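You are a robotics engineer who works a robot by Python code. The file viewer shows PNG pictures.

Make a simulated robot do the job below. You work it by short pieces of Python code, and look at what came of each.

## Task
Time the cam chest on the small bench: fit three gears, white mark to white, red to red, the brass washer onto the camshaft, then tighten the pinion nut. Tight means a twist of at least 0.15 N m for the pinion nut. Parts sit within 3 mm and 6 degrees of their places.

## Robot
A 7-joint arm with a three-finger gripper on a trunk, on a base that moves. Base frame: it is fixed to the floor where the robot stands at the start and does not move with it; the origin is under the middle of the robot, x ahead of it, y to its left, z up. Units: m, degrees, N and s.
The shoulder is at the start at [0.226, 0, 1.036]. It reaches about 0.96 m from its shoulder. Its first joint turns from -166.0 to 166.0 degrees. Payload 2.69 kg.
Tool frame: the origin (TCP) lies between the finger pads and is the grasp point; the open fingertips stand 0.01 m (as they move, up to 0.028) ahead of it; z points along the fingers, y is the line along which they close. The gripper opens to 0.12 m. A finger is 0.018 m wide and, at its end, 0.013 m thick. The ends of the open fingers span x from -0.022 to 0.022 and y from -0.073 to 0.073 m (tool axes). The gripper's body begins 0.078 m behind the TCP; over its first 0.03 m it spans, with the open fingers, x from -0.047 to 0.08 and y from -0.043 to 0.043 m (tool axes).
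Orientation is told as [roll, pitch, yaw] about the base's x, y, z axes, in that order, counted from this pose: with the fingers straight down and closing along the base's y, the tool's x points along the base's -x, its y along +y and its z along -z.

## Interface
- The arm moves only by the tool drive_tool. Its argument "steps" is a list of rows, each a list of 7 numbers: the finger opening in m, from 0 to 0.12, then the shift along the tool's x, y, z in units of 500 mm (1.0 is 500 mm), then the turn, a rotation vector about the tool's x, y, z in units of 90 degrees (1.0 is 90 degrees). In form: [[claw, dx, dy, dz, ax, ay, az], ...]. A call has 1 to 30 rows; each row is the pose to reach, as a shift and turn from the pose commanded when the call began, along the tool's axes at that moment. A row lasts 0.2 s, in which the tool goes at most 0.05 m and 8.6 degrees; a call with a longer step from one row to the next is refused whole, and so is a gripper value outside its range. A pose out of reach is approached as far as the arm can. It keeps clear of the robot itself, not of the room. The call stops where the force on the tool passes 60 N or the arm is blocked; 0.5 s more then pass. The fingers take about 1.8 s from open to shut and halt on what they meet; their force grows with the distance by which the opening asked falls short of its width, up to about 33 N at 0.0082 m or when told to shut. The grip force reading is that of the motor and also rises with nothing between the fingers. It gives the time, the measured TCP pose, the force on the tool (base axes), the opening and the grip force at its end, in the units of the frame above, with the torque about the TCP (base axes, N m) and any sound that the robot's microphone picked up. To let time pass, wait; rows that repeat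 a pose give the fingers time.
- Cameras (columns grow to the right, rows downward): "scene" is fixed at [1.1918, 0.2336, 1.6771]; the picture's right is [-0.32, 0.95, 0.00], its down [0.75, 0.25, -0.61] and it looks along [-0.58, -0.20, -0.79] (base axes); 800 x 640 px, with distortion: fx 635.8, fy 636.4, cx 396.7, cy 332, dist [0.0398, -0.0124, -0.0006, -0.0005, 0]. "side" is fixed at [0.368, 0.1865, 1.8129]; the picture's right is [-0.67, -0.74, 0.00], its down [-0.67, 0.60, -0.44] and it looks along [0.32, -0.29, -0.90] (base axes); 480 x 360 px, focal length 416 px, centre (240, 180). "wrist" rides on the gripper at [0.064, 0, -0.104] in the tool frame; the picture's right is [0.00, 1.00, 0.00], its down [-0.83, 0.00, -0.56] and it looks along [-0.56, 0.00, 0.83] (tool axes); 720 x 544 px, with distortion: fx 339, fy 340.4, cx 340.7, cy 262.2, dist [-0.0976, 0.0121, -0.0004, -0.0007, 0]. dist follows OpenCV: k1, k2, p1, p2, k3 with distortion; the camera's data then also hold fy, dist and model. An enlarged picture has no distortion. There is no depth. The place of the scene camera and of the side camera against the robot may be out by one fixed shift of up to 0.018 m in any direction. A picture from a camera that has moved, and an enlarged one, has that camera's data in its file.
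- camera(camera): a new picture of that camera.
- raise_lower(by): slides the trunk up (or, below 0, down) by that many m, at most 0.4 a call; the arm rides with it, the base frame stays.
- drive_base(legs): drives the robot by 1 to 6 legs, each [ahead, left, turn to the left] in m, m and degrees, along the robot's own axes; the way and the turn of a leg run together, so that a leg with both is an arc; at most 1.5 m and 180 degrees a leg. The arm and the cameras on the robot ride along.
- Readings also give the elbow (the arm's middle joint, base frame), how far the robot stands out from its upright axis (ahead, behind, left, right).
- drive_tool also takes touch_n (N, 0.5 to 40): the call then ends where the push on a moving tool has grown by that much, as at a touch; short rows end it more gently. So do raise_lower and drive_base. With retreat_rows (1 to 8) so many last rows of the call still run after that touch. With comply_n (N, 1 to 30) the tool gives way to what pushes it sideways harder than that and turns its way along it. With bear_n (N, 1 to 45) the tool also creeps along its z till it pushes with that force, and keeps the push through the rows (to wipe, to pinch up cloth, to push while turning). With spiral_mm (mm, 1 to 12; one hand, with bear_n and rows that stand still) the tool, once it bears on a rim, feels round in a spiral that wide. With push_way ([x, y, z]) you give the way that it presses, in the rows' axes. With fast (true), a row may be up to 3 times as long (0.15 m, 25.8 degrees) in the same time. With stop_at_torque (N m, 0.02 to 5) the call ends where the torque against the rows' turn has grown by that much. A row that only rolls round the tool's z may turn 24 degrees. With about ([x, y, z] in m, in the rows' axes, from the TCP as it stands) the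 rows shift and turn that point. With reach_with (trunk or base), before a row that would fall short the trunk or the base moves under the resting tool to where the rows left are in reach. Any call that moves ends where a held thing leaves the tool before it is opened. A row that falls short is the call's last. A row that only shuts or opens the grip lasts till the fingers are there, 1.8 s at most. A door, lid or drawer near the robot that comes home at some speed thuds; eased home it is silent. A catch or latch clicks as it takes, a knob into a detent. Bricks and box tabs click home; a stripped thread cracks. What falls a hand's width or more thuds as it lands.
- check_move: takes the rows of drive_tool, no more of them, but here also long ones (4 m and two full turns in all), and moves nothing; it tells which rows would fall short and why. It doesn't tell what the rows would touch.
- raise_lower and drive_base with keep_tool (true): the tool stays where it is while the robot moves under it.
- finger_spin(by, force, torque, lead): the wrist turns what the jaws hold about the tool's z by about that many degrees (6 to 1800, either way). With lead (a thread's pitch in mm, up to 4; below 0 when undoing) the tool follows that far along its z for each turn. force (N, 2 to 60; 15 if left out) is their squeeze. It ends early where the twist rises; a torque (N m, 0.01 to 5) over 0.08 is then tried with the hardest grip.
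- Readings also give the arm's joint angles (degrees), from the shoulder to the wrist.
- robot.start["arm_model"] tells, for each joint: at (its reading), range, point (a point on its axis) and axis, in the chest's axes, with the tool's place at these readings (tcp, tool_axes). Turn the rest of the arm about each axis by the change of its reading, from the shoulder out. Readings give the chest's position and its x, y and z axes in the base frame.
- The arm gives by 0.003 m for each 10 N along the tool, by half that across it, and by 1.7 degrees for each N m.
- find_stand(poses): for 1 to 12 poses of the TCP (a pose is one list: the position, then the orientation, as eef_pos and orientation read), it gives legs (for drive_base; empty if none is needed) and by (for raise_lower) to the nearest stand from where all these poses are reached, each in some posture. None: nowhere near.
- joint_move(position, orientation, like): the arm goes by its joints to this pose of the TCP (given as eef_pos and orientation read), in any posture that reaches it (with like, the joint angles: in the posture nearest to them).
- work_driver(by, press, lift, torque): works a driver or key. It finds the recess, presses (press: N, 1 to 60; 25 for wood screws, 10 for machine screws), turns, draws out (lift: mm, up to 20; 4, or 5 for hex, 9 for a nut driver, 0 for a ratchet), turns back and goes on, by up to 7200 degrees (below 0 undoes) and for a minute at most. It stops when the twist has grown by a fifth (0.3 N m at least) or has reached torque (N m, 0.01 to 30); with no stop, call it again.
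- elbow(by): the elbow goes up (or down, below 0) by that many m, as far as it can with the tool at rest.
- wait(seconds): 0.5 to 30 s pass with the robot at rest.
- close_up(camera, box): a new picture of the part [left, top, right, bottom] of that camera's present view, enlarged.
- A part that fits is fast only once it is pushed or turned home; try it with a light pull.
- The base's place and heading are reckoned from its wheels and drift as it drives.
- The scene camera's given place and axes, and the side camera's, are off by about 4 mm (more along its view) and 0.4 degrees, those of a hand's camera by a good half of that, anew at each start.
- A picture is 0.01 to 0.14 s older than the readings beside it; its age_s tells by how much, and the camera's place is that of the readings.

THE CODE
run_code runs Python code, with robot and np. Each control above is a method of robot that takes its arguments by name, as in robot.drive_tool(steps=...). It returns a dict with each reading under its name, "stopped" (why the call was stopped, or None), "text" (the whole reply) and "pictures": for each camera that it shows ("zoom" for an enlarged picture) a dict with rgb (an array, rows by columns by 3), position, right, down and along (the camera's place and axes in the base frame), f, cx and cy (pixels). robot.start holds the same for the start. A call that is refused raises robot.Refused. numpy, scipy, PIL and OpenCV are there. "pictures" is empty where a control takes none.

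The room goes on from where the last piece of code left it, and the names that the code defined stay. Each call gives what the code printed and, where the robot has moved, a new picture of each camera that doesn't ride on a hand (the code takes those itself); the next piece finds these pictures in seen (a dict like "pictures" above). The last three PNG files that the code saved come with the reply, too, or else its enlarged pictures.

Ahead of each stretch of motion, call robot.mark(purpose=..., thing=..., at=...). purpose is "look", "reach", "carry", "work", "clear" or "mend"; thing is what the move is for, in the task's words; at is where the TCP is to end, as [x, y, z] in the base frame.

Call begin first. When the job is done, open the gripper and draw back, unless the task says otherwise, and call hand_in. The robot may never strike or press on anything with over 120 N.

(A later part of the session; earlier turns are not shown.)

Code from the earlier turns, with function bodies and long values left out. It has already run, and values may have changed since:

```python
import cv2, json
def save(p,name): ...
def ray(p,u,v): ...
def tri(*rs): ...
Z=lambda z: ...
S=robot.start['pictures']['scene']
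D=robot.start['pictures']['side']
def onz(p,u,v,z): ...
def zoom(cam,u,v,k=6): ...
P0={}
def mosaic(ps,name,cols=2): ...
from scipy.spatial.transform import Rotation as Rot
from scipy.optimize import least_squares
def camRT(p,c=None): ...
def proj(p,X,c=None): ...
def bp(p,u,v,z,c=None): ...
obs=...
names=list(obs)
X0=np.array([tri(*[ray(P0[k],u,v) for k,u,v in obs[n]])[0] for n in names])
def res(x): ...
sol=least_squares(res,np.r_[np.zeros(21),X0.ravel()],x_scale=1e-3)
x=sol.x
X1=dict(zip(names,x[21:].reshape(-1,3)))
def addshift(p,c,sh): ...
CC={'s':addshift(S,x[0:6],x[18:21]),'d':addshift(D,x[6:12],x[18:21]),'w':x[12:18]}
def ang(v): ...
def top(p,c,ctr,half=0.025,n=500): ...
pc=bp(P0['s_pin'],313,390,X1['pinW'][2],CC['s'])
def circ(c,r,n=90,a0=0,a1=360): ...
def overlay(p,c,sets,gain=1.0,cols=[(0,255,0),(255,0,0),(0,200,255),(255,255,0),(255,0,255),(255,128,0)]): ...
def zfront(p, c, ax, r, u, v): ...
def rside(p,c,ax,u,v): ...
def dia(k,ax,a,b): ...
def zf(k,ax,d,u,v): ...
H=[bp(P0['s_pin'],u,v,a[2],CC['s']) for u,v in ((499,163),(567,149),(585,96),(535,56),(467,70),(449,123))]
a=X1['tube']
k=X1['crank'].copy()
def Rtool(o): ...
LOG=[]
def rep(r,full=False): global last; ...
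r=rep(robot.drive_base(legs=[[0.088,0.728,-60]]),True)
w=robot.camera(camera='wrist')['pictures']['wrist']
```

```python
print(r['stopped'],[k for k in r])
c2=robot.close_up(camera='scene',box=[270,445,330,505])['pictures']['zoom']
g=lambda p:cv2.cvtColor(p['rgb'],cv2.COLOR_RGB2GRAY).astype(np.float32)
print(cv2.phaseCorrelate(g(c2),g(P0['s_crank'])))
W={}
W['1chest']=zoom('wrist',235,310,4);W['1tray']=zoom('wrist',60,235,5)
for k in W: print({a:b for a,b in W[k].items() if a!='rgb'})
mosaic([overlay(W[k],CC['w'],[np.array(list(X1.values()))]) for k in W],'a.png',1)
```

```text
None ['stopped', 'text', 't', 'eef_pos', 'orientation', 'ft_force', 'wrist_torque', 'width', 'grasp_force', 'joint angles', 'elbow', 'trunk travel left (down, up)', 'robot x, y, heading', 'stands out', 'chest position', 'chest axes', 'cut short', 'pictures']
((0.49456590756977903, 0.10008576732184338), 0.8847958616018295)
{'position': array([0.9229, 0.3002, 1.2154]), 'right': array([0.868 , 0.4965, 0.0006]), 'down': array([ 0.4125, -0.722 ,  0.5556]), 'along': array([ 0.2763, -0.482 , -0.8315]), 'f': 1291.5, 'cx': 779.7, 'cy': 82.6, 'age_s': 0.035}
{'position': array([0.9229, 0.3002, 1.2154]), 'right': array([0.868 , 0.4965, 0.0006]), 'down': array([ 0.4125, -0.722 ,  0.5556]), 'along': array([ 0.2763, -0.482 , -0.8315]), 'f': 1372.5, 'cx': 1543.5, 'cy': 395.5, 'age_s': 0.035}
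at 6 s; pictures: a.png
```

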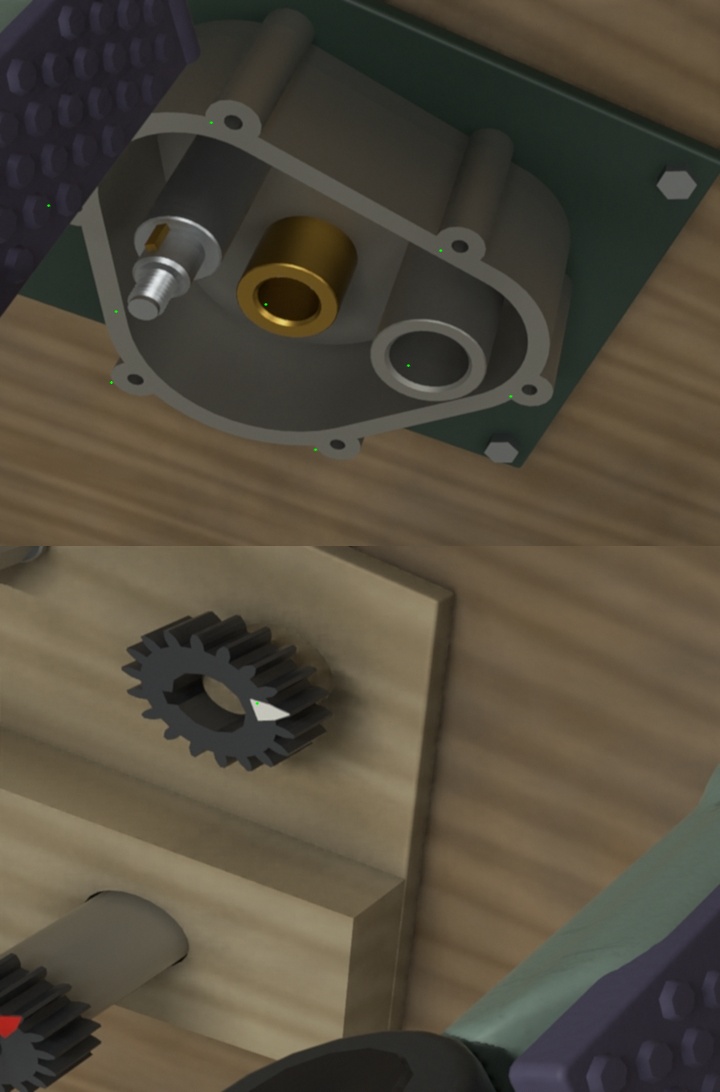

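```python
cmd={'p':np.array(r['eef_pos'],float),'yaw':r['orientation'][2],'w':0.12}
def mkrows(way,v=0.035,wd=8.0,blend=0.03,nmin=2,ramp=3):
    """way: list of (x,y,z,yaw,opening); smooth path from the commanded pose"""
    Q=np.array([[*cmd['p'],cmd['yaw'],cmd['w']]]+[list(q) for q in way],float)
    met=lambda d:np.maximum(np.linalg.norm(d[...,:3],axis=-1)/v,np.abs(d[...,3])/wd)
    pts=[Q[0]]
    for i in range(1,len(Q)-1):
        a=Q[i-1]-Q[i];b=Q[i+1]-Q[i]
        A=Q[i]+a*min(.5,blend/max(np.linalg.norm(a[:3]),1e-9));B=Q[i]+b*min(.5,blend/max(np.linalg.norm(b[:3]),1e-9))
        for t in np.linspace(0,1,15): pts.append((1-t)**2*A+2*t*(1-t)*Q[i]+t*t*B)
    pts.append(Q[-1]);pts=np.array(pts)
    s=np.r_[0,np.cumsum(met(np.diff(pts,axis=0))+1e-9)]
    for n in range(nmin,200):
        k=np.arange(n);sp=np.minimum(1,np.minimum(k+1,n-k)/ramp)
        if sp.sum()>=s[-1]: break
    u=np.cumsum(sp)/sp.sum()*s[-1]
    return np.stack([np.interp(u,s,pts[:,j]) for j in range(5)],1)
def tosteps(T):
    R=Rtool([0,0,cmd['yaw']])
    return [[float(q[4]),*map(float,R.T@(q[:3]-cmd['p'])/0.5),0.,0.,float(-(q[3]-cmd['yaw'])/90)] for q in np.array(T,float)]
def run(T,**kw):
    T=np.array(T,float);assert len(T)<=30,len(T)
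    r=robot.drive_tool(steps=tosteps(T),**kw)
    if r['stopped'] or 'bear_n' in kw or 'comply_n' in kw:
        y=r['orientation'][2];y+=360*round((T[-1][3]-y)/360)
        cmd.update(p=np.array(r['eef_pos'],float),yaw=y,w=T[-1][4])
    else: cmd.update(p=T[-1][:3].copy(),yaw=T[-1][3],w=T[-1][4])
    rep(r);print('cmd',cmd);return r
T=mkrows([(0.697,0.004,0.99,9.8,0.056),(0.697,0.004,0.94,9.8,0.056)],blend=0.04)
print(len(T),robot.check_move(steps=tosteps(T))['text'])
robot.mark(purpose='reach',thing='pinion gear',at=[0.697,0.004,0.94])
r=run(T)
w=robot.camera(camera='wrist')['pictures']['wrist'];save(w,'a.png')
```

```text
14 every row is in reach
{'stopped': None, 't': 9.5, 'eef_pos': [0.696, 0.0023, 0.94], 'orientation': [0.2, 0.2, 9.8], 'ft_force': [-0.4, 0.1, 0.1], 'wrist_torque': [0.0, 0.0, 0.02], 'width': 0.0558, 'grasp_force': 0.0, 'joint angles': [-55.4, 108.2, 78.4, 118.5, -111.7, -91.0, -135.5], "joints allow a turn about the tool's z of": [310.0, -40.0], 'trunk travel left (down, up)': [-0.613, 0.0]}
cmd {'p': array([0.697, 0.004, 0.94 ]), 'yaw': np.float64(9.8), 'w': np.float64(0.056)}
at 9 s; pictures: scene, side, a.png
```

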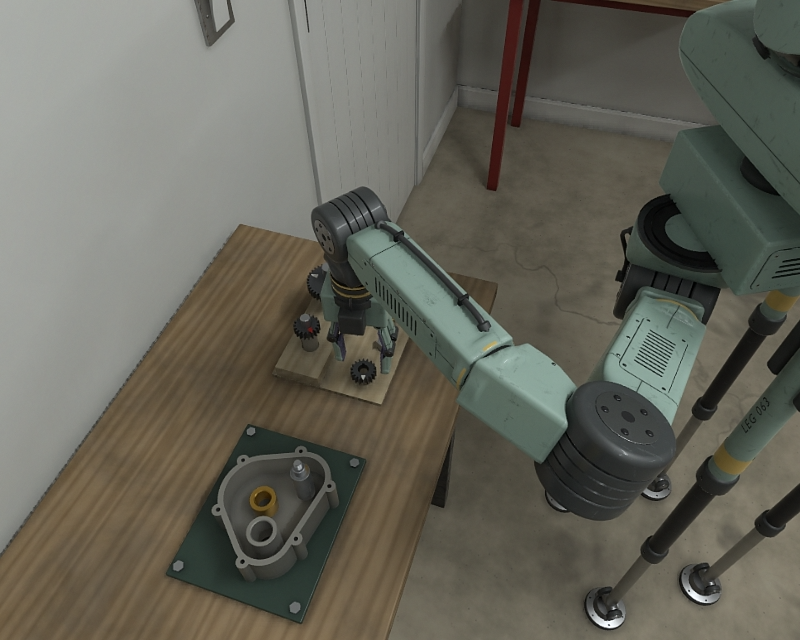

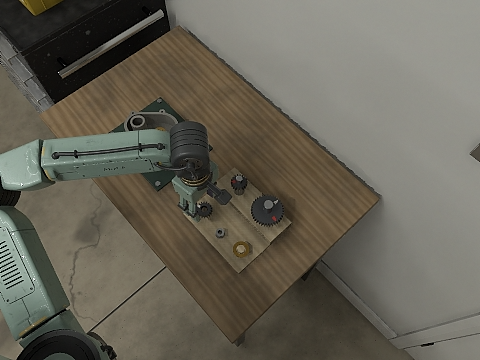

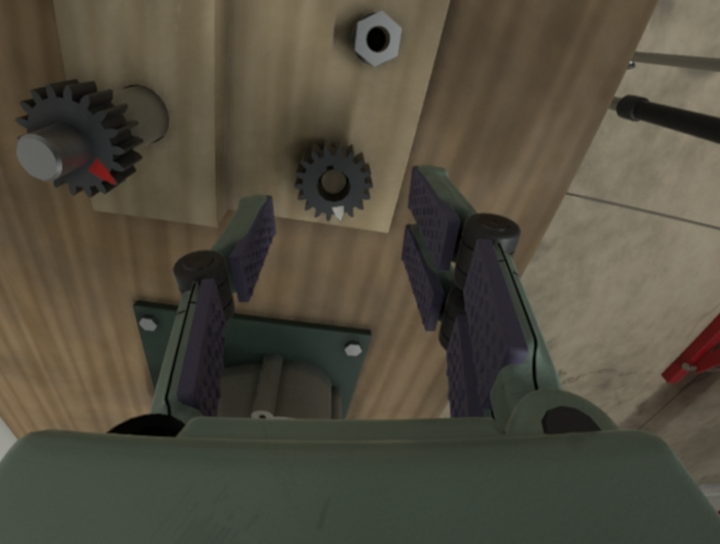

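```python
W['2mid']=zoom('wrist',340,215,3);W['2nut']=zoom('wrist',375,60,5);W['2br']=zoom('wrist',90,140,4);W['2chest']=zoom('wrist',255,370,2.8);W['2pin']=zoom('wrist',335,185,6)
P0['s_f2']=zoom('scene',362,355,8);P0['d_f2']=zoom('side',200,205,8)
P0['s_b1']=zoom('scene',302,447,6)
R2=last
mosaic([W['2mid'],W['2nut'],W['2br'],W['2chest']],'a.png');mosaic([P0['s_f2'],P0['s_b1']],'b.png');mosaic([W['2pin'],P0['d_f2']],'c.png')
print({a:b for a,b in W['2mid'].items() if a!='rgb'})
```

```text
{'position': array([ 0.6347, -0.0079,  1.0445]), 'right': array([-0.1741,  0.9847,  0.003 ]), 'down': array([0.8202, 0.1433, 0.5539]), 'along': array([ 0.5449,  0.0989, -0.8326]), 'f': 987.8, 'cx': 361.6, 'cy': 415.0, 'age_s': 0.033}
at 9 s; pictures: a.png, b.png, c.png
```

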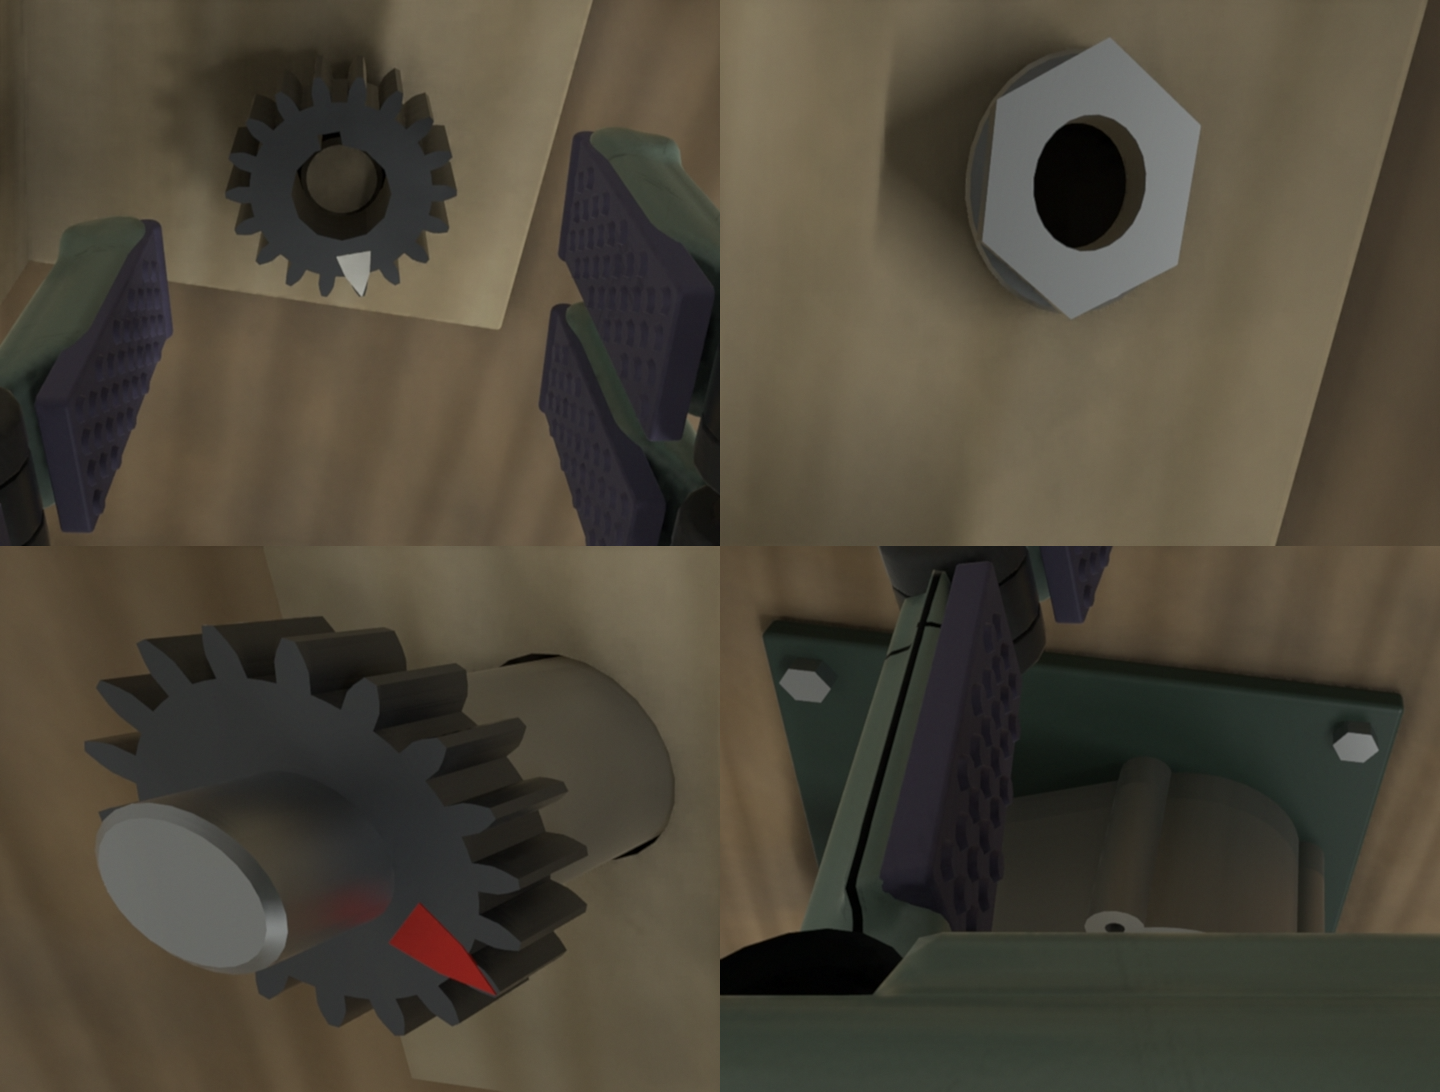

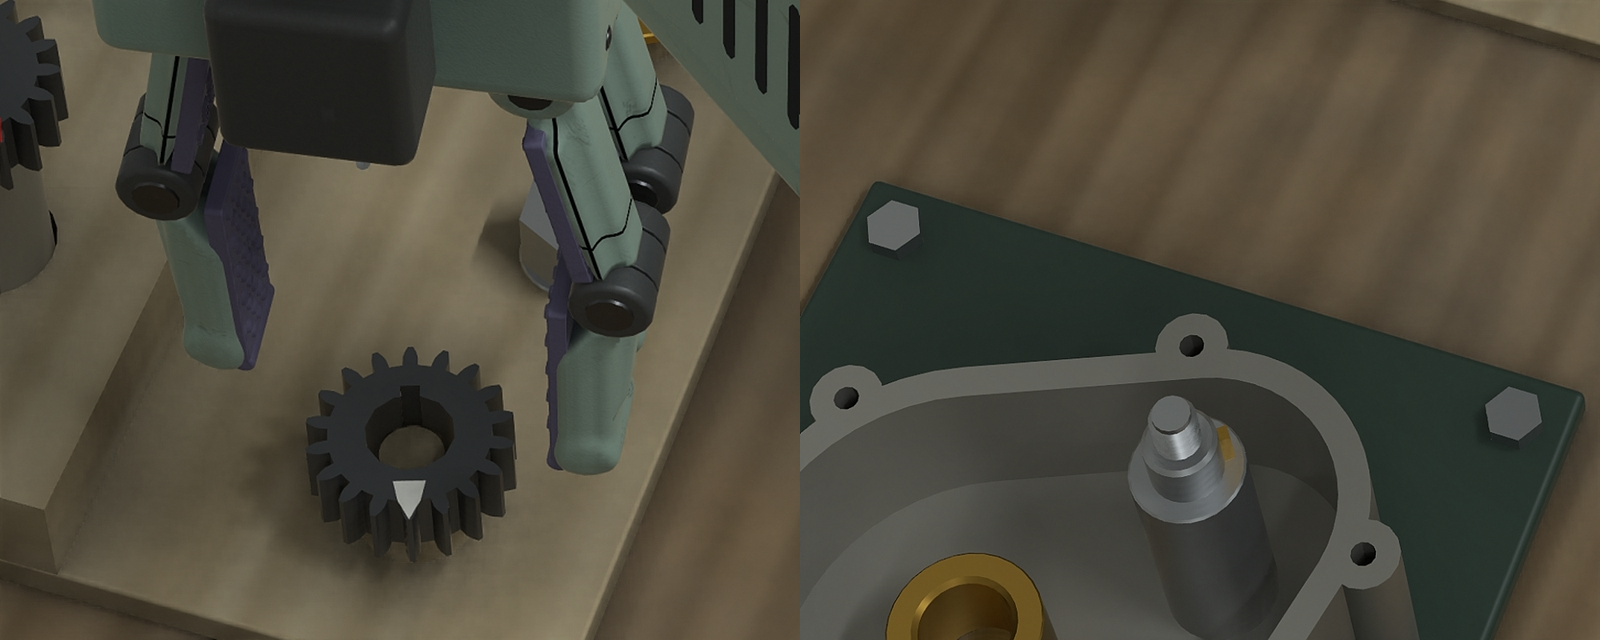

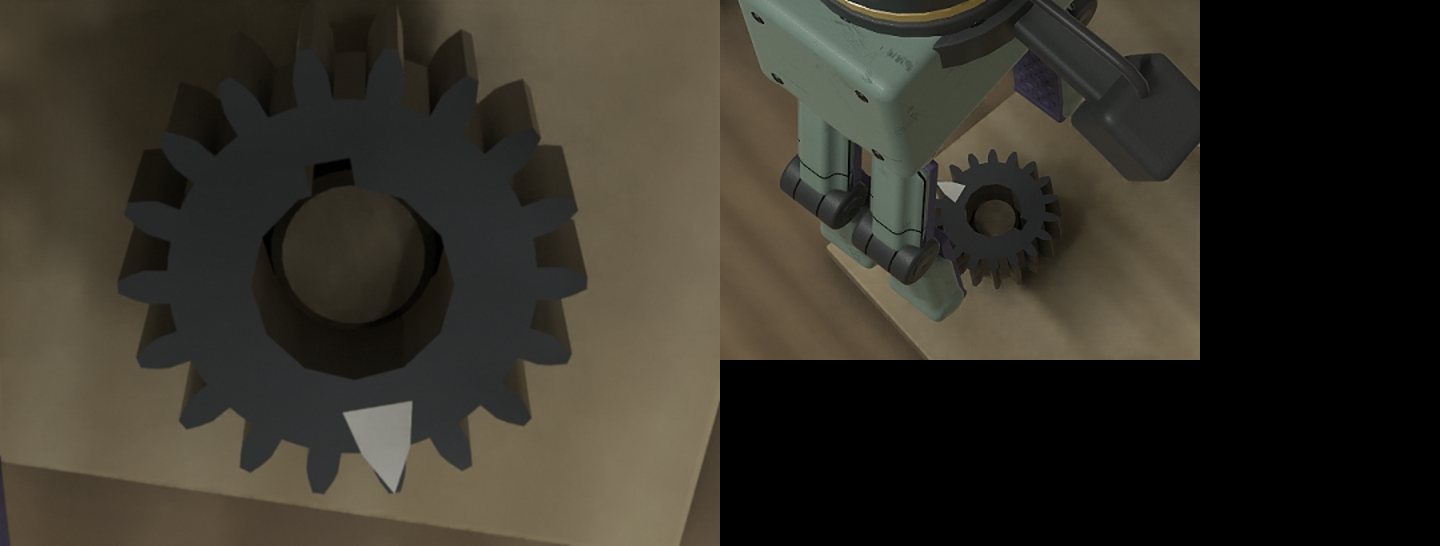

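```python
PIC=dict(P0);PIC.update({'w'+k:v for k,v in W.items()})
del PIC['w_tray']
obs={n:[o for o in v if o[0]!='w_tray'] for n,v in obs.items() if n!='trayc'}
def add(k,**kw):
    for n,(u,v) in kw.items(): obs.setdefault(n,[]).append((k,u,v))
add('w1chest',h2=(233,122),h3=(460,246),h4=(529,390),h5=(337,444),h6=(135,379),crank=(144,309),bush=(287,300),tube=(428,360))
add('w1tray',pinW=(290,168),brR=(22,477))
add('w2nut',nut=(369.5,184));add('w2br',brtop=(185,343),brR=(497,448));add('w2chest',boltA=(85,140),boltB=(636,201),h1=(395,382.5))
add('w2pin',pinW=(394,492),pin=(352.5,284));add('s_pin',pin=(313,390));add('s_b1',boltA=(93.5,225),boltB=(713,413),h1=(391.5,345.5),h2=(563,553.5),h6=(46,397.5),crank=(370.5,413.5))
import re
shot=lambda k:re.match(r'w(\d+)',k).group(1)
# nominal mount
for rr,pp in ((robot.start,robot.start['pictures']['wrist']),(LOG[0],W['1chest']),(R2,W['2mid'])):
    o,R=camRT(pp);Rt=Rtool(rr['orientation']);print(Rt.T@(o-rr['eef_pos']),Rot.from_matrix(Rt.T@R).as_euler('xyz',degrees=True))
print(Rt.T@R)
```

```text
[ 0.0634  0.0001 -0.103 ] [-33.8743  -0.0403  89.6461]
[ 0.0634 -0.0003 -0.1032] [-33.7494   0.0362  89.7321]
[ 0.0625  0.0007 -0.1043] [-33.8308  -0.0279  89.7731]
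[[ 0.004  -0.8307 -0.5567]
 [ 1.      0.0036  0.0018]
 [ 0.0005 -0.5567  0.8307]]
at 9 s; pictures: none, as the robot has not moved
```

```python
Mo=np.array([0.0635,0.0001,-0.1037]);MR=Rot.from_euler('xyz',[-33.82,0,89.72],degrees=True).as_matrix()
def comp(o,R,c): return o+R@c[:3],R@Rot.from_rotvec(c[3:6]).as_matrix()
def pj(p,o,R,X):
    q=(np.atleast_2d(X)-o)@R
    return np.stack([p['f']*q[:,0]/q[:,2]+p['cx'],p['f']*q[:,1]/q[:,2]+p['cy']],1)
# finger corners: (shot, picture, x mm, side, u, v)
fobs=[('2','w2mid',9,-1,161,222),('2','w2mid',-9,-1,172,334),('2','w2mid',22,1,574,133),('2','w2mid',4,1,559,258),('2','w2mid',-4,1,553,306),('2','w2mid',-22,1,540,409),
('2','s_f2',-9,-1,254,369),('2','s_f2',9,-1,274,289),('2','s_f2',-22,1,548,468),('2','d_f2',9,-1,341,122),('2','d_f2',-9,-1,293,85),('2','d_f2',22,1,246,294)]
def BA(verbose=True):
    global X1,CAM,MC,SH,FG
    names=[n for n in obs if len(obs[n])>1];shots=sorted({shot(o[0]) for v in obs.values() for o in v if o[0][0]=='w'})
    X0=np.array([X1[n] if n in X1 else tri(*[ray(PIC[k],u,v) for k,u,v in obs[n]])[0] for n in names])
    ns=len(shots);pk={s:[k for k in PIC if k[0]=='w' and shot(k)==s][0] for s in shots}
    base={s:camRT(PIC[pk[s]]) for s in shots};base['s']=camRT(S);base['d']=camRT(D)
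    def unpack(x):
        cam={};tool={};Rz=Rot.from_rotvec([0,0,x[21]]).as_matrix();c0=np.array([.5,.4,0])
        for k,c in (('s',x[0:6]),('d',x[6:12])):
            o,R=comp(*base[k],c);cam[k]=(Rz@(o-c0)+c0+x[18:21],Rz@R)
        for i,s in enumerate(shots):
            o,R=comp(*base[s],x[26+6*i:32+6*i]);Rt=R@MR.T;tool[s]=(o-Rt@Mo,Rt);cam[s]=comp(o,R,x[12:18])
        return cam,tool,x[26+6*ns:].reshape(-1,3)
    def res(x,lab=None):
        cam,tool,X=unpack(x);r=[]
        for n,Xi in zip(names,X):
            for k,u,v in obs[n]:
                e=pj(PIC[k],*cam[shot(k) if k[0]=='w' else k[0]],Xi)[0]-[u,v];r+=list(e/1.0)
                if lab is not None: lab.append((n,k,e))
        for s,k,fx,sd,u,v in fobs:
            ctr=0 if sd<0 else np.sign(fx)*(13+x[25]*1000);xx=ctr+np.sign(fx-(0 if sd<0 else np.sign(fx)*13))*(9+x[24]*1000)
            Xi=tool[s][0]+tool[s][1]@[xx/1000,sd*(0.028+x[23]),0.026+x[22]]
            e=pj(PIC[k],*cam[s if k[0]=='w' else k[0]],Xi)[0]-[u,v];r+=list(e/2)
            if lab is not None: lab.append((fx,k,e))
        for c,s in ((x[0:6],1),(x[6:12],1),(x[12:18],.6)): r+=list(c[:3]/(0.003*s))+list(c[3:]/(np.radians(.3)*s))
        r+=list(x[18:21]/0.015)+[x[21]/0.02,x[22]/0.002,x[23]/0.0005,x[24]/0.0005,x[25]/.0005]
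        for i in range(ns): r+=list(x[26+6*i:29+6*i]/0.0007)+list(x[29+6*i:32+6*i]/np.radians(.12))
        hz=np.array([X[names.index('h%d'%i)][2] for i in range(1,7)]);r+=list((hz-hz.mean())/0.0001)
        G=lambda n:X[names.index(n)]
        r+=[(np.linalg.norm((G(a)-G('bush'))[:2])-.054)/0.00015 for a in ('crank','tube')]+[(G('boltA')[2]-G('boltB')[2])/.0001,(G('camW')[2]-G('camR')[2])/.0002]
        return np.array(r)
    sol=least_squares(res,np.r_[np.zeros(26+6*ns),X0.ravel()],x_scale=1e-3,loss='soft_l1',f_scale=2)
    x=sol.x;CAM,SH,X=unpack(x);X1=dict(zip(names,X));MC=x[12:18];FG=x[22:26]
    if verbose:
        lab=[];res(x,lab);print('cost',sol.cost,[(a,b,e.round(1)) for a,b,e in lab if np.abs(e).max()>2.2])
        print(x[:21].reshape(-1,3),x[21],FG);print(x[26:26+6*ns].reshape(-1,6))
        for n in names: print(n,X1[n])
        for s in shots: print('tool',s,SH[s][0])
        print('bush->crank',np.linalg.norm((X1['crank']-X1['bush'])[:2]),ang(X1['crank']-X1['bush']),'bush->tube',np.linalg.norm((X1['tube']-X1['bush'])[:2]),ang(X1['tube']-X1['bush']))
        print('camW',ang(X1['camW']-X1['camtop']),'camR',ang(X1['camR']-X1['camtop']),'brR',ang(X1['brR']-X1['brtop']),'pinW',ang(X1['pinW']-X1['pin']))
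BA()
```

```text
Traceback (most recent call last):
  File "code14", line 50, in <module>
    BA()
    ~~^^
  File "code14", line 14, in BA
    ns=len(shots);pk={s:[k for k in PIC if k[0]=='w' and shot(k)==s][0] for s in shots}
                                                         ~~~~^^^
  File "code13", line 12, in <lambda>
    shot=lambda k:re.match(r'w(\d+)',k).group(1)
                  ^^^^^^^^^^^^^^^^^^^^^^^^^^^
AttributeError: 'NoneType' object has no attribute 'group'
at 9 s; pictures: none, as the robot has not moved
```

```python
del PIC['w_chest']
BA()
```

```text
cost 24.07814859318524 [('brR', 'w1tray', array([ 0.2, -3.9])), (-9, 'd_f2', array([-1. ,  2.7]))]
[[ 0.0003 -0.0001  0.0009]
 [ 0.003  -0.0108  0.005 ]
 [-0.0003 -0.0006  0.    ]
 [-0.0023  0.0022  0.0001]
 [-0.0008 -0.0001 -0.0005]
 [ 0.0003  0.0031  0.0001]
 [-0.0022 -0.0028 -0.0098]] 0.004465587166628435 [ 0.0002  0.0004  0.0001 -0.    ]
[[-0.0002  0.0003 -0.0001 -0.0019  0.0004  0.0008]
 [ 0.0002  0.      0.0003  0.0015  0.0007 -0.0003]]
camtop [ 0.5821 -0.0961  0.9615]
camW [ 0.5824 -0.1294  0.9318]
camR [ 0.5495 -0.0908  0.9319]
brtop [ 0.6763 -0.0953  0.9472]
brR [ 0.6891 -0.08    0.9317]
pinW [0.7139 0.0068 0.8839]
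nut [0.629  0.0082 0.8741]
wpeg [ 0.566  -0.0013  0.8771]
crank [ 0.8948 -0.0066  0.9518]
h1 [ 0.861  -0.0234  0.9095]
h2 [0.894  0.0314 0.9095]
h3 [0.9691 0.0197 0.9095]
h4 [ 1.0138 -0.0286  0.9095]
h5 [ 0.9663 -0.0873  0.9095]
h6 [ 0.8967 -0.0897  0.9095]
bush [ 0.9301 -0.0475  0.8927]
tube [ 0.9768 -0.0201  0.9207]
boltA [ 0.8344 -0.1202  0.8626]
boltB [0.8325 0.0381 0.8626]
pin [ 0.6954 -0.0001  0.8839]
tool 1 [0.9541 0.2446 1.112 ]
tool 2 [0.6969 0.0033 0.9403]
bush->crank 0.053988135391014366 130.83355791124256 bush->tube 0.05406737638625815 30.420379308261854
camW -89.51877685229262 camR 170.75663706020018 brR 50.12448726603328 pinW 20.404716425702834
at 9 s; pictures: none, as the robot has not moved
```

```python
off=cmd['p']-SH['2'][0];print(off)
g=np.array([0.6955,-0.0005,0.896])+off
robot.mark(purpose='reach',thing='pinion gear',at=g.tolist())
T=mkrows([(g[0],g[1],0.92,10.3,0.052),(*g,10.3,0.048)],v=0.014,blend=0.008,ramp=2)
T=np.vstack([T,T[-1],[*g,10.3,0.029]])
r=run(T)
def snap(i,**kw):
    for n,a in kw.items(): PIC['w%d%s'%(i,n)]=zoom('wrist',*a)
snap(3,pin=(340,215,3.6))
w=robot.camera(camera='wrist')['pictures']['wrist'];mosaic([w,PIC['w3pin']],'a.png');save(zoom('scene',362,362,8),'b.png')
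```

```text
[ 0.0001  0.0007 -0.0003]
{'stopped': None, 't': 11.5, 'eef_pos': [0.695, -0.0003, 0.8957], 'orientation': [0.2, 0.2, 10.3], 'ft_force': [-0.1, -0.7, 0.2], 'mean force': [-0.27, -0.03, -0.01], 'wrist_torque': [0.02, 0.01, -0.02], 'width': 0.0383, 'grasp_force': 26.1, 'joint angles': [-54.5, 105.9, 83.8, 120.3, -107.1, -87.2, -137.1], "joints allow a turn about the tool's z of": [310.0, -40.0], 'trunk travel left (down, up)': [-0.613, 0.0]}
cmd {'p': array([0.6956, 0.0002, 0.8957]), 'yaw': np.float64(10.3), 'w': np.float64(0.029)}
at 12 s; pictures: scene, side, a.png, b.png
```

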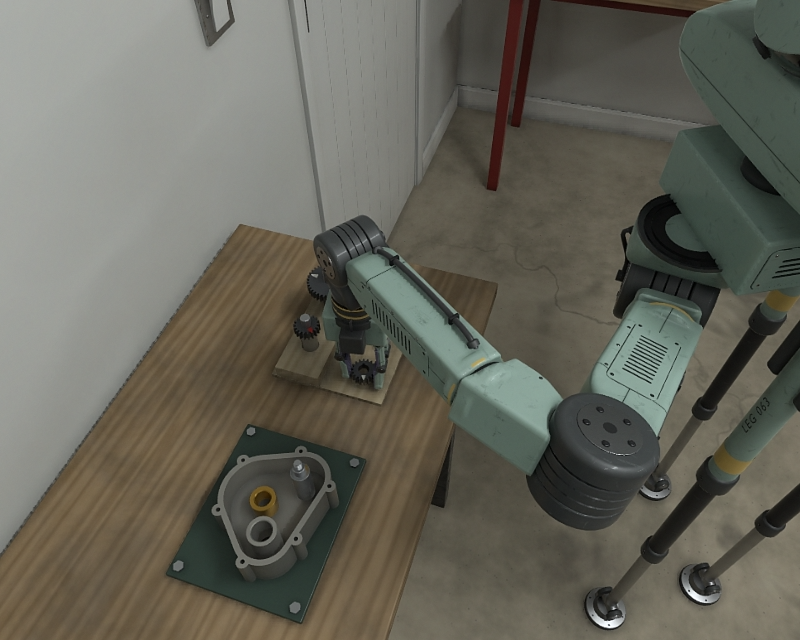

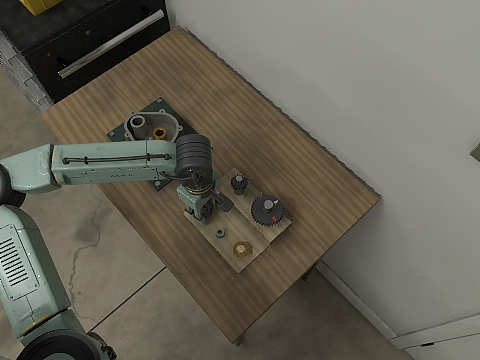

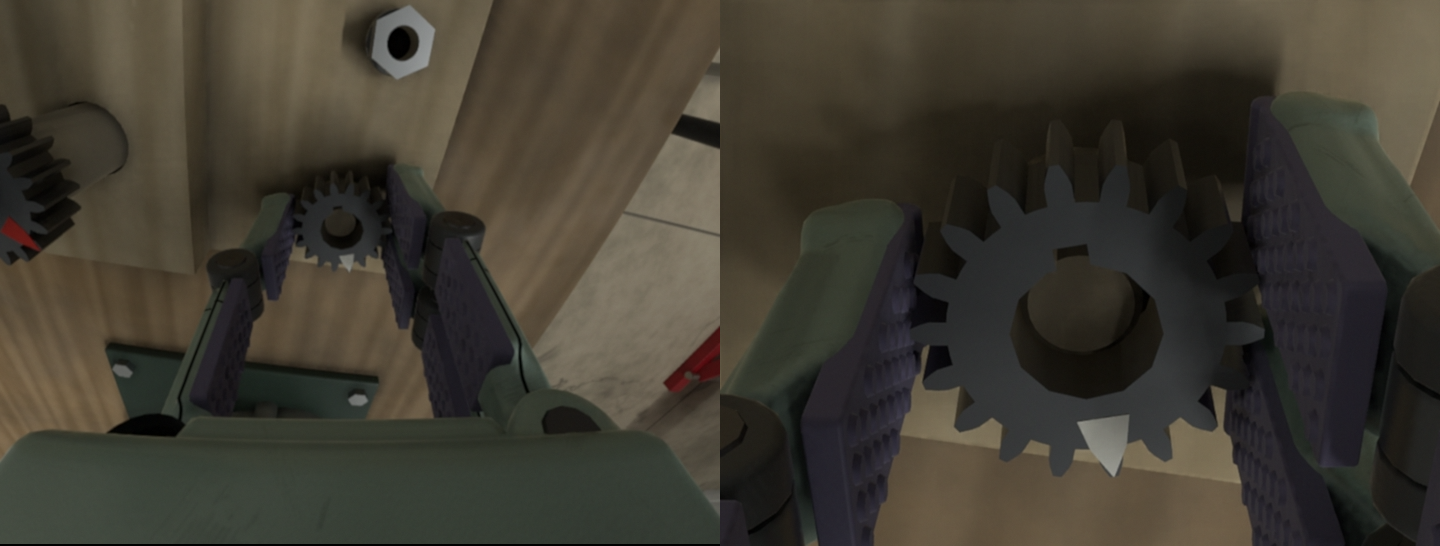

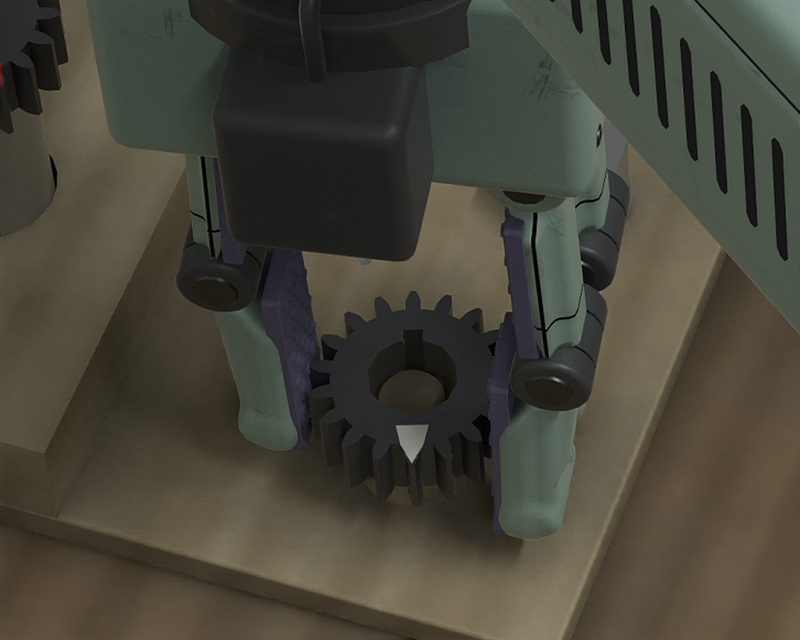

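```python
snap(3,nut=(400,55,5),chest=(240,375,2.5),br=(60,200,4))
PIC['s_f3']=zoom('scene',362,362,8);R3=last
g=np.array([0.8948,-0.0066,0.988])+off-Rtool([0,0,-59.3])@[0,0.0006,0]
robot.mark(purpose='carry',thing='pinion gear',at=[g[0],g[1],0.952])
p=cmd['p']
T=mkrows([(p[0],p[1],0.945,10.3,0.029),(0.82,-0.005,1.002,-45,0.029),(g[0],g[1],1.002,-59.3,0.029),(*g,-59.3,0.029)],v=0.025,blend=0.025,ramp=4)
print(T[:5],len(T))
r=run(T)
snap(4,pin=(340,205,3.6))
w=robot.camera(camera='wrist')['pictures']['wrist'];mosaic([w,PIC['w4pin']],'a.png');mosaic([zoom('scene',295,465,7),zoom('side',150,143,8)],'b.png')
```

```text
[[ 0.6956  0.0002  0.9018 10.3     0.029 ]
 [ 0.6956  0.0002  0.914  10.3     0.029 ]
 [ 0.6972  0.0001  0.9321  9.6136  0.029 ]
 [ 0.7109 -0.0005  0.9511  3.5304  0.029 ]
 [ 0.7284 -0.0012  0.96   -4.268   0.029 ]] 15
{'stopped': None, 't': 15.0, 'eef_pos': [0.895, -0.005, 0.9872], 'orientation': [0.1, -0.1, -59.2], 'ft_force': [-0.4, 0.2, -0.2], 'wrist_torque': [0.01, -0.01, -0.02], 'width': 0.0383, 'grasp_force': 32.5, 'joint angles': [-61.0, 106.0, 77.6, 91.8, -106.5, -101.4, -35.4], "joints allow a turn about the tool's z of": [210.0, -140.0], 'trunk travel left (down, up)': [-0.613, 0.0]}
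cmd {'p': array([ 0.8944, -0.0062,  0.9877]), 'yaw': np.float64(-59.3), 'w': np.float64(0.029)}
at 15 s; pictures: scene, side, a.png, b.png
```

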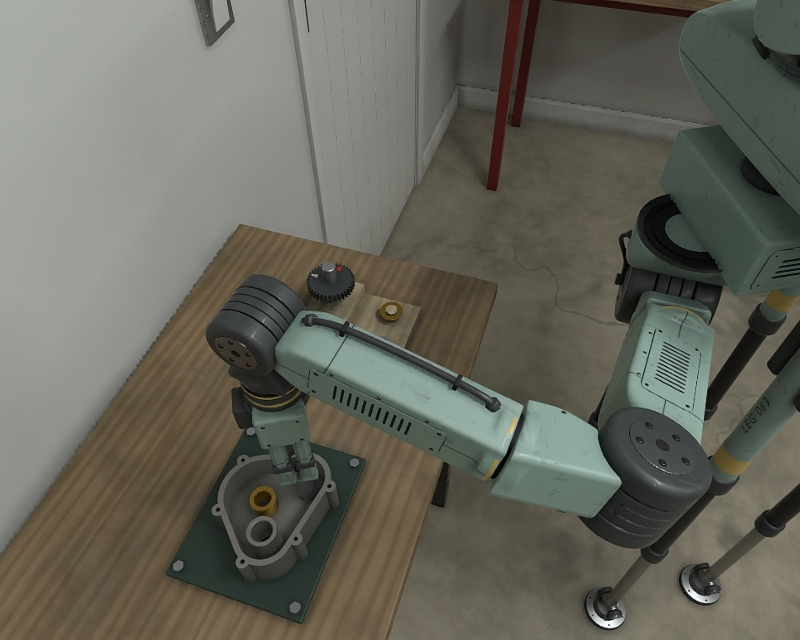

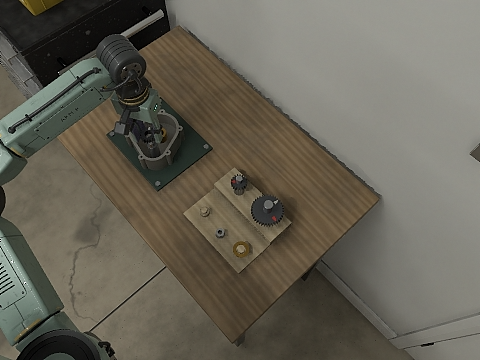

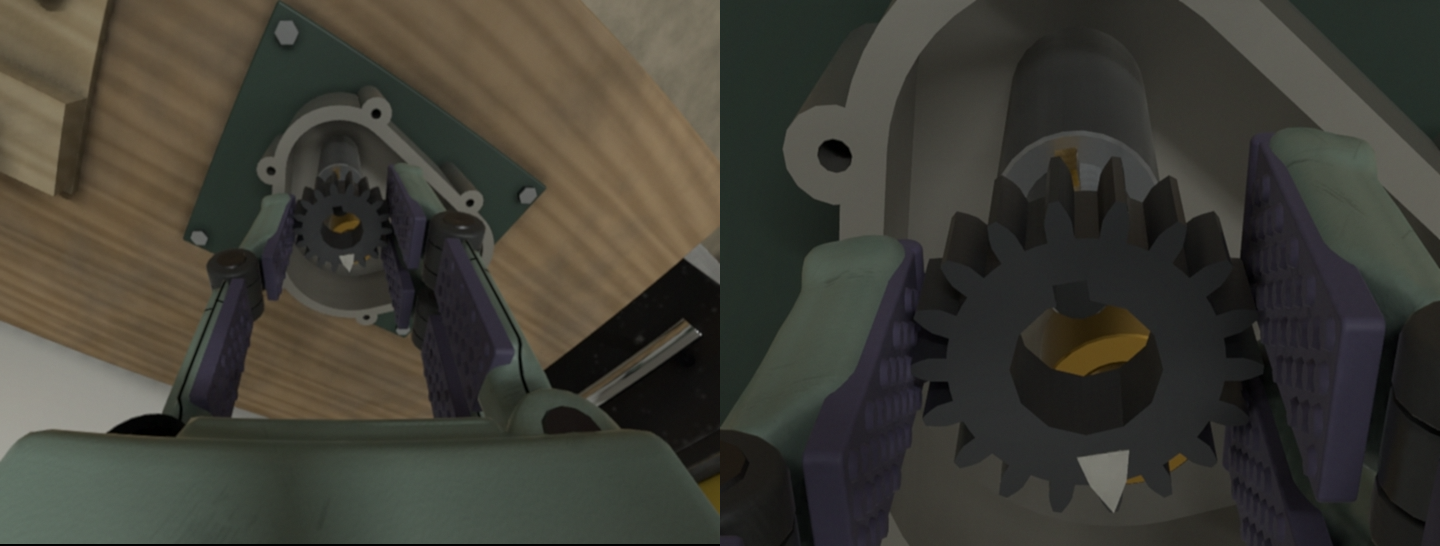

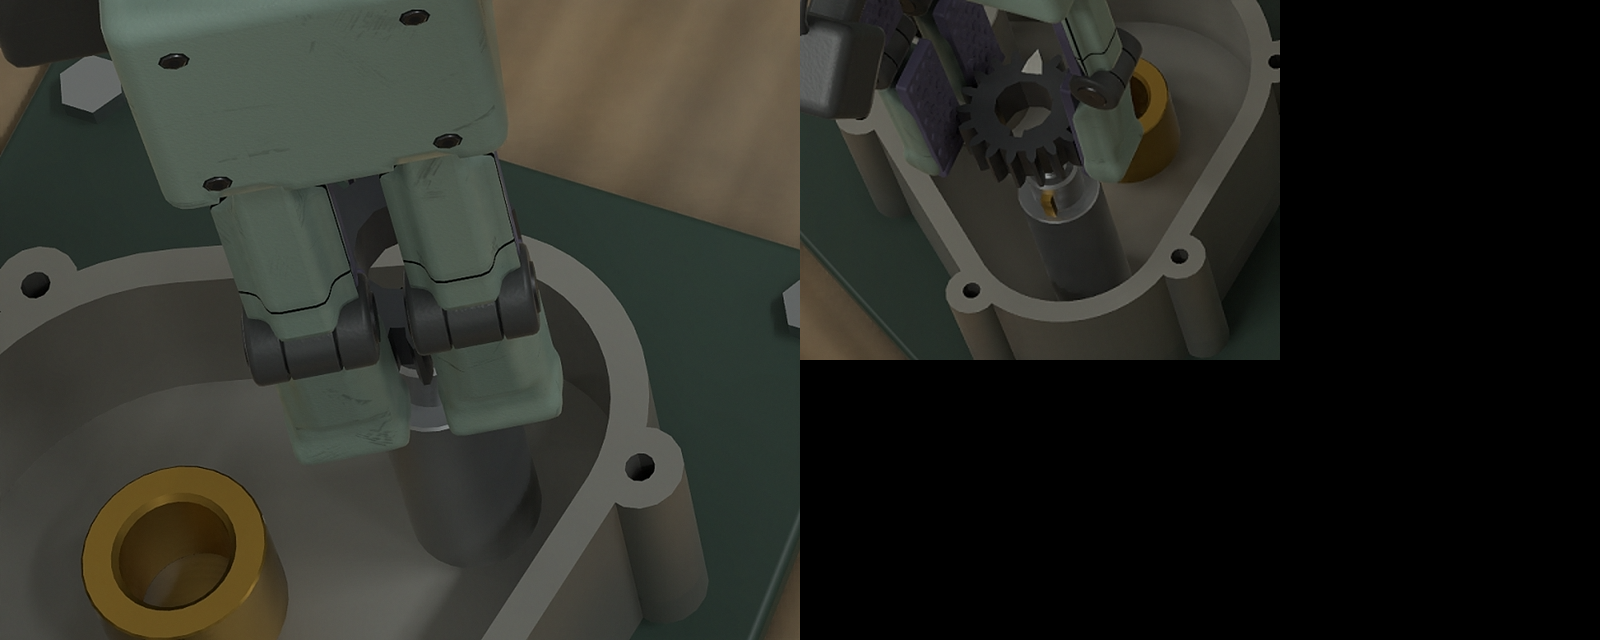

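```python
from scipy.ndimage import map_coordinates,gaussian_filter
def camof(k):
    if k[0]!='w': return CAM[k[0]]
    return CAM[shot(k)] if shot(k) in CAM else comp(*camRT(PIC[k]),MC)
def PJ(k,X): return pj(PIC[k],*camof(k),X)
def BP(k,u,v,z):
    p=PIC[k];o,R=camof(k);d=R@np.array([(u-p['cx'])/p['f'],(v-p['cy'])/p['f'],1]);return o+d*(z-o[2])/d[2]
def OV(k,sets,gain=1.4,cols=[(0,255,0),(255,0,0),(0,200,255),(255,255,0),(255,0,255),(255,128,0)]):
    im=np.ascontiguousarray(np.clip(PIC[k]['rgb']*gain,0,255).astype(np.uint8))
    for i,X in enumerate(sets):
        for u,v in PJ(k,X):
            if abs(u)<5000 and abs(v)<5000: cv2.circle(im,(int(round((u-.5)*16)),int(round((v-.5)*16))),12,cols[i%len(cols)],-1,cv2.LINE_AA,4)
    return im
def TOP(k,ctr,half=0.025,n=500,gain=1.4):
    g=(np.arange(n)+.5)/n*2*half-half;xx,yy=np.meshgrid(g,-g)
    uv=PJ(k,np.stack([ctr[0]+xx.ravel(),ctr[1]+yy.ravel(),np.full(n*n,ctr[2])],1)).reshape(n,n,2).astype(np.float32)
    return np.clip(cv2.remap(PIC[k]['rgb'],uv[...,0]-.5,uv[...,1]-.5,cv2.INTER_CUBIC)*gain,0,255).astype(np.uint8)
def smp(k,X):
    p=PIC[k]
    if 'sm' not in p: p['sm']=gaussian_filter(p['rgb'].astype(float),(0.8,0.8,0))
    uv=PJ(k,X.reshape(-1,3))
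    return np.stack([map_coordinates(p['sm'][...,c],[uv[:,1]-.5,uv[:,0]-.5],order=1,cval=np.nan) for c in range(3)],-1).reshape(*X.shape[:-1],3)
def edges(k,P,N,rng,sign=0):
    t=np.linspace(-rng,rng,41);I=smp(k,P[:,None]+t[None,:,None]*N[:,None])
    G=np.gradient(I,axis=1);G=np.linalg.norm(G,axis=2) if sign==0 else sign*G.sum(2)
    ok=~np.isnan(G).any(1);G=np.nan_to_num(G);j=G.argmax(1);ok&=(j>0)&(j<40);j=np.clip(j,1,39);i=np.arange(len(j))
    a,b,c=G[i,j-1],G[i,j],G[i,j+1];d=np.clip(.5*(a-c)/(a-2*b+c-1e-12),-.5,.5)
    return P+(t[j]+d*(t[1]-t[0]))[:,None]*N,ok,b
def fitcirc(k,c,r,rng=0.001,sign=0,a0=0,a1=360,fixr=False):
    c=np.array(c,float)
    for it in range(3):
        P=circ(c,r,120,a0,a1);E,ok,b=edges(k,P,(P-c)/r,rng*(1 if it==0 else .5),sign);E=E[ok]
        if len(E)<20: return None,None,None
        f=lambda q:np.linalg.norm(E[:,:2]-q[:2],axis=1)-(r if fixr else q[2])
        s=least_squares(f,[c[0],c[1],r],loss='cauchy',f_scale=rng*.15,x_scale=1e-3,gtol=1e-15);c[:2]=s.x[:2];r=r if fixr else s.x[2]
    return c,r,np.median(np.abs(s.fun))
def fithex(k,c,af,rng=0.001,sign=-1):
    c=np.array(c,float);best=None
    def pts(c,ph,af):
        a=np.radians(ph+60*np.repeat(np.arange(6),14));t=np.tile(np.linspace(-.22,.22,14),6)*af
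        N=np.stack([np.cos(a),np.sin(a),0*a],1);Tn=np.stack([-np.sin(a),np.cos(a),0*a],1);return c+N*af/2+Tn*t[:,None],N,a
    for ph in range(0,60,10):
        cc=c.copy();A=af
        for it in range(4):
            P,N,a=pts(cc,ph,A);E,ok,b=edges(k,P,N,rng*(1 if it<2 else .4),sign)
            if ok.sum()<30: break
            f=lambda q:((E[:,0]-q[0])*np.cos(a+q[2])+(E[:,1]-q[1])*np.sin(a+q[2])-q[3]/2)[ok]
            s=least_squares(f,[cc[0],cc[1],0,A],loss='cauchy',f_scale=rng*.15,x_scale=[1e-3,1e-3,.1,1e-3],gtol=1e-15);cc[:2]=s.x[:2];ph+=np.degrees(s.x[2]);A=s.x[3]
        else:
            m=np.mean(np.abs(s.fun))+(~ok).mean()*rng
            if best is None or m<best[3]: best=(cc,ph%60,A,m)
    return best
snap(4,h12=(325,135,4.5),bB=(288,45,6),bA=(200,238,6),bC=(498,200,6),h5=(385,320,6));R4=last
PIC['d_f4']=zoom('side',150,143,8)
PIC['s_bC']=zoom('scene',285,586,6)
def auto(k,n,guess=None,commit=True):
    c=X1[n] if guess is None else BP(k,*guess,X1[n][2])
    if n.startswith('bolt'):
        b=fithex(k,c,0.013,.0012);c2,q=b[0],(round(b[1],1),round(b[2]*1e3,2),round(b[3]*1e3,3))
    else:
        c2,r_,m=fitcirc(k,c,{'nut':.0053}.get(n,.0025),.001,1);q=(round(r_*1e3,2),round(m*1e3,3))
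    uv=PJ(k,c2)[0];print(k,n,((c2-X1[n])*1e3).round(2)[:2],q,uv.round(1))
    if commit: obs[n]=[o for o in obs.get(n,[]) if o[0]!=k]+[(k,*uv)]
    return uv
X1['boltC']=BP('w4bC',530,250,X1['boltB'][2])
mosaic([OV(k,[np.array(list(X1.values()))]) for k in ('w4h12','w4bB','w4bA','w4bC','w4h5','w3nut','w3chest','w3br','s_bC')],'a.png',3)
```

```text
at 15 s; pictures: none, as the robot has not moved
```

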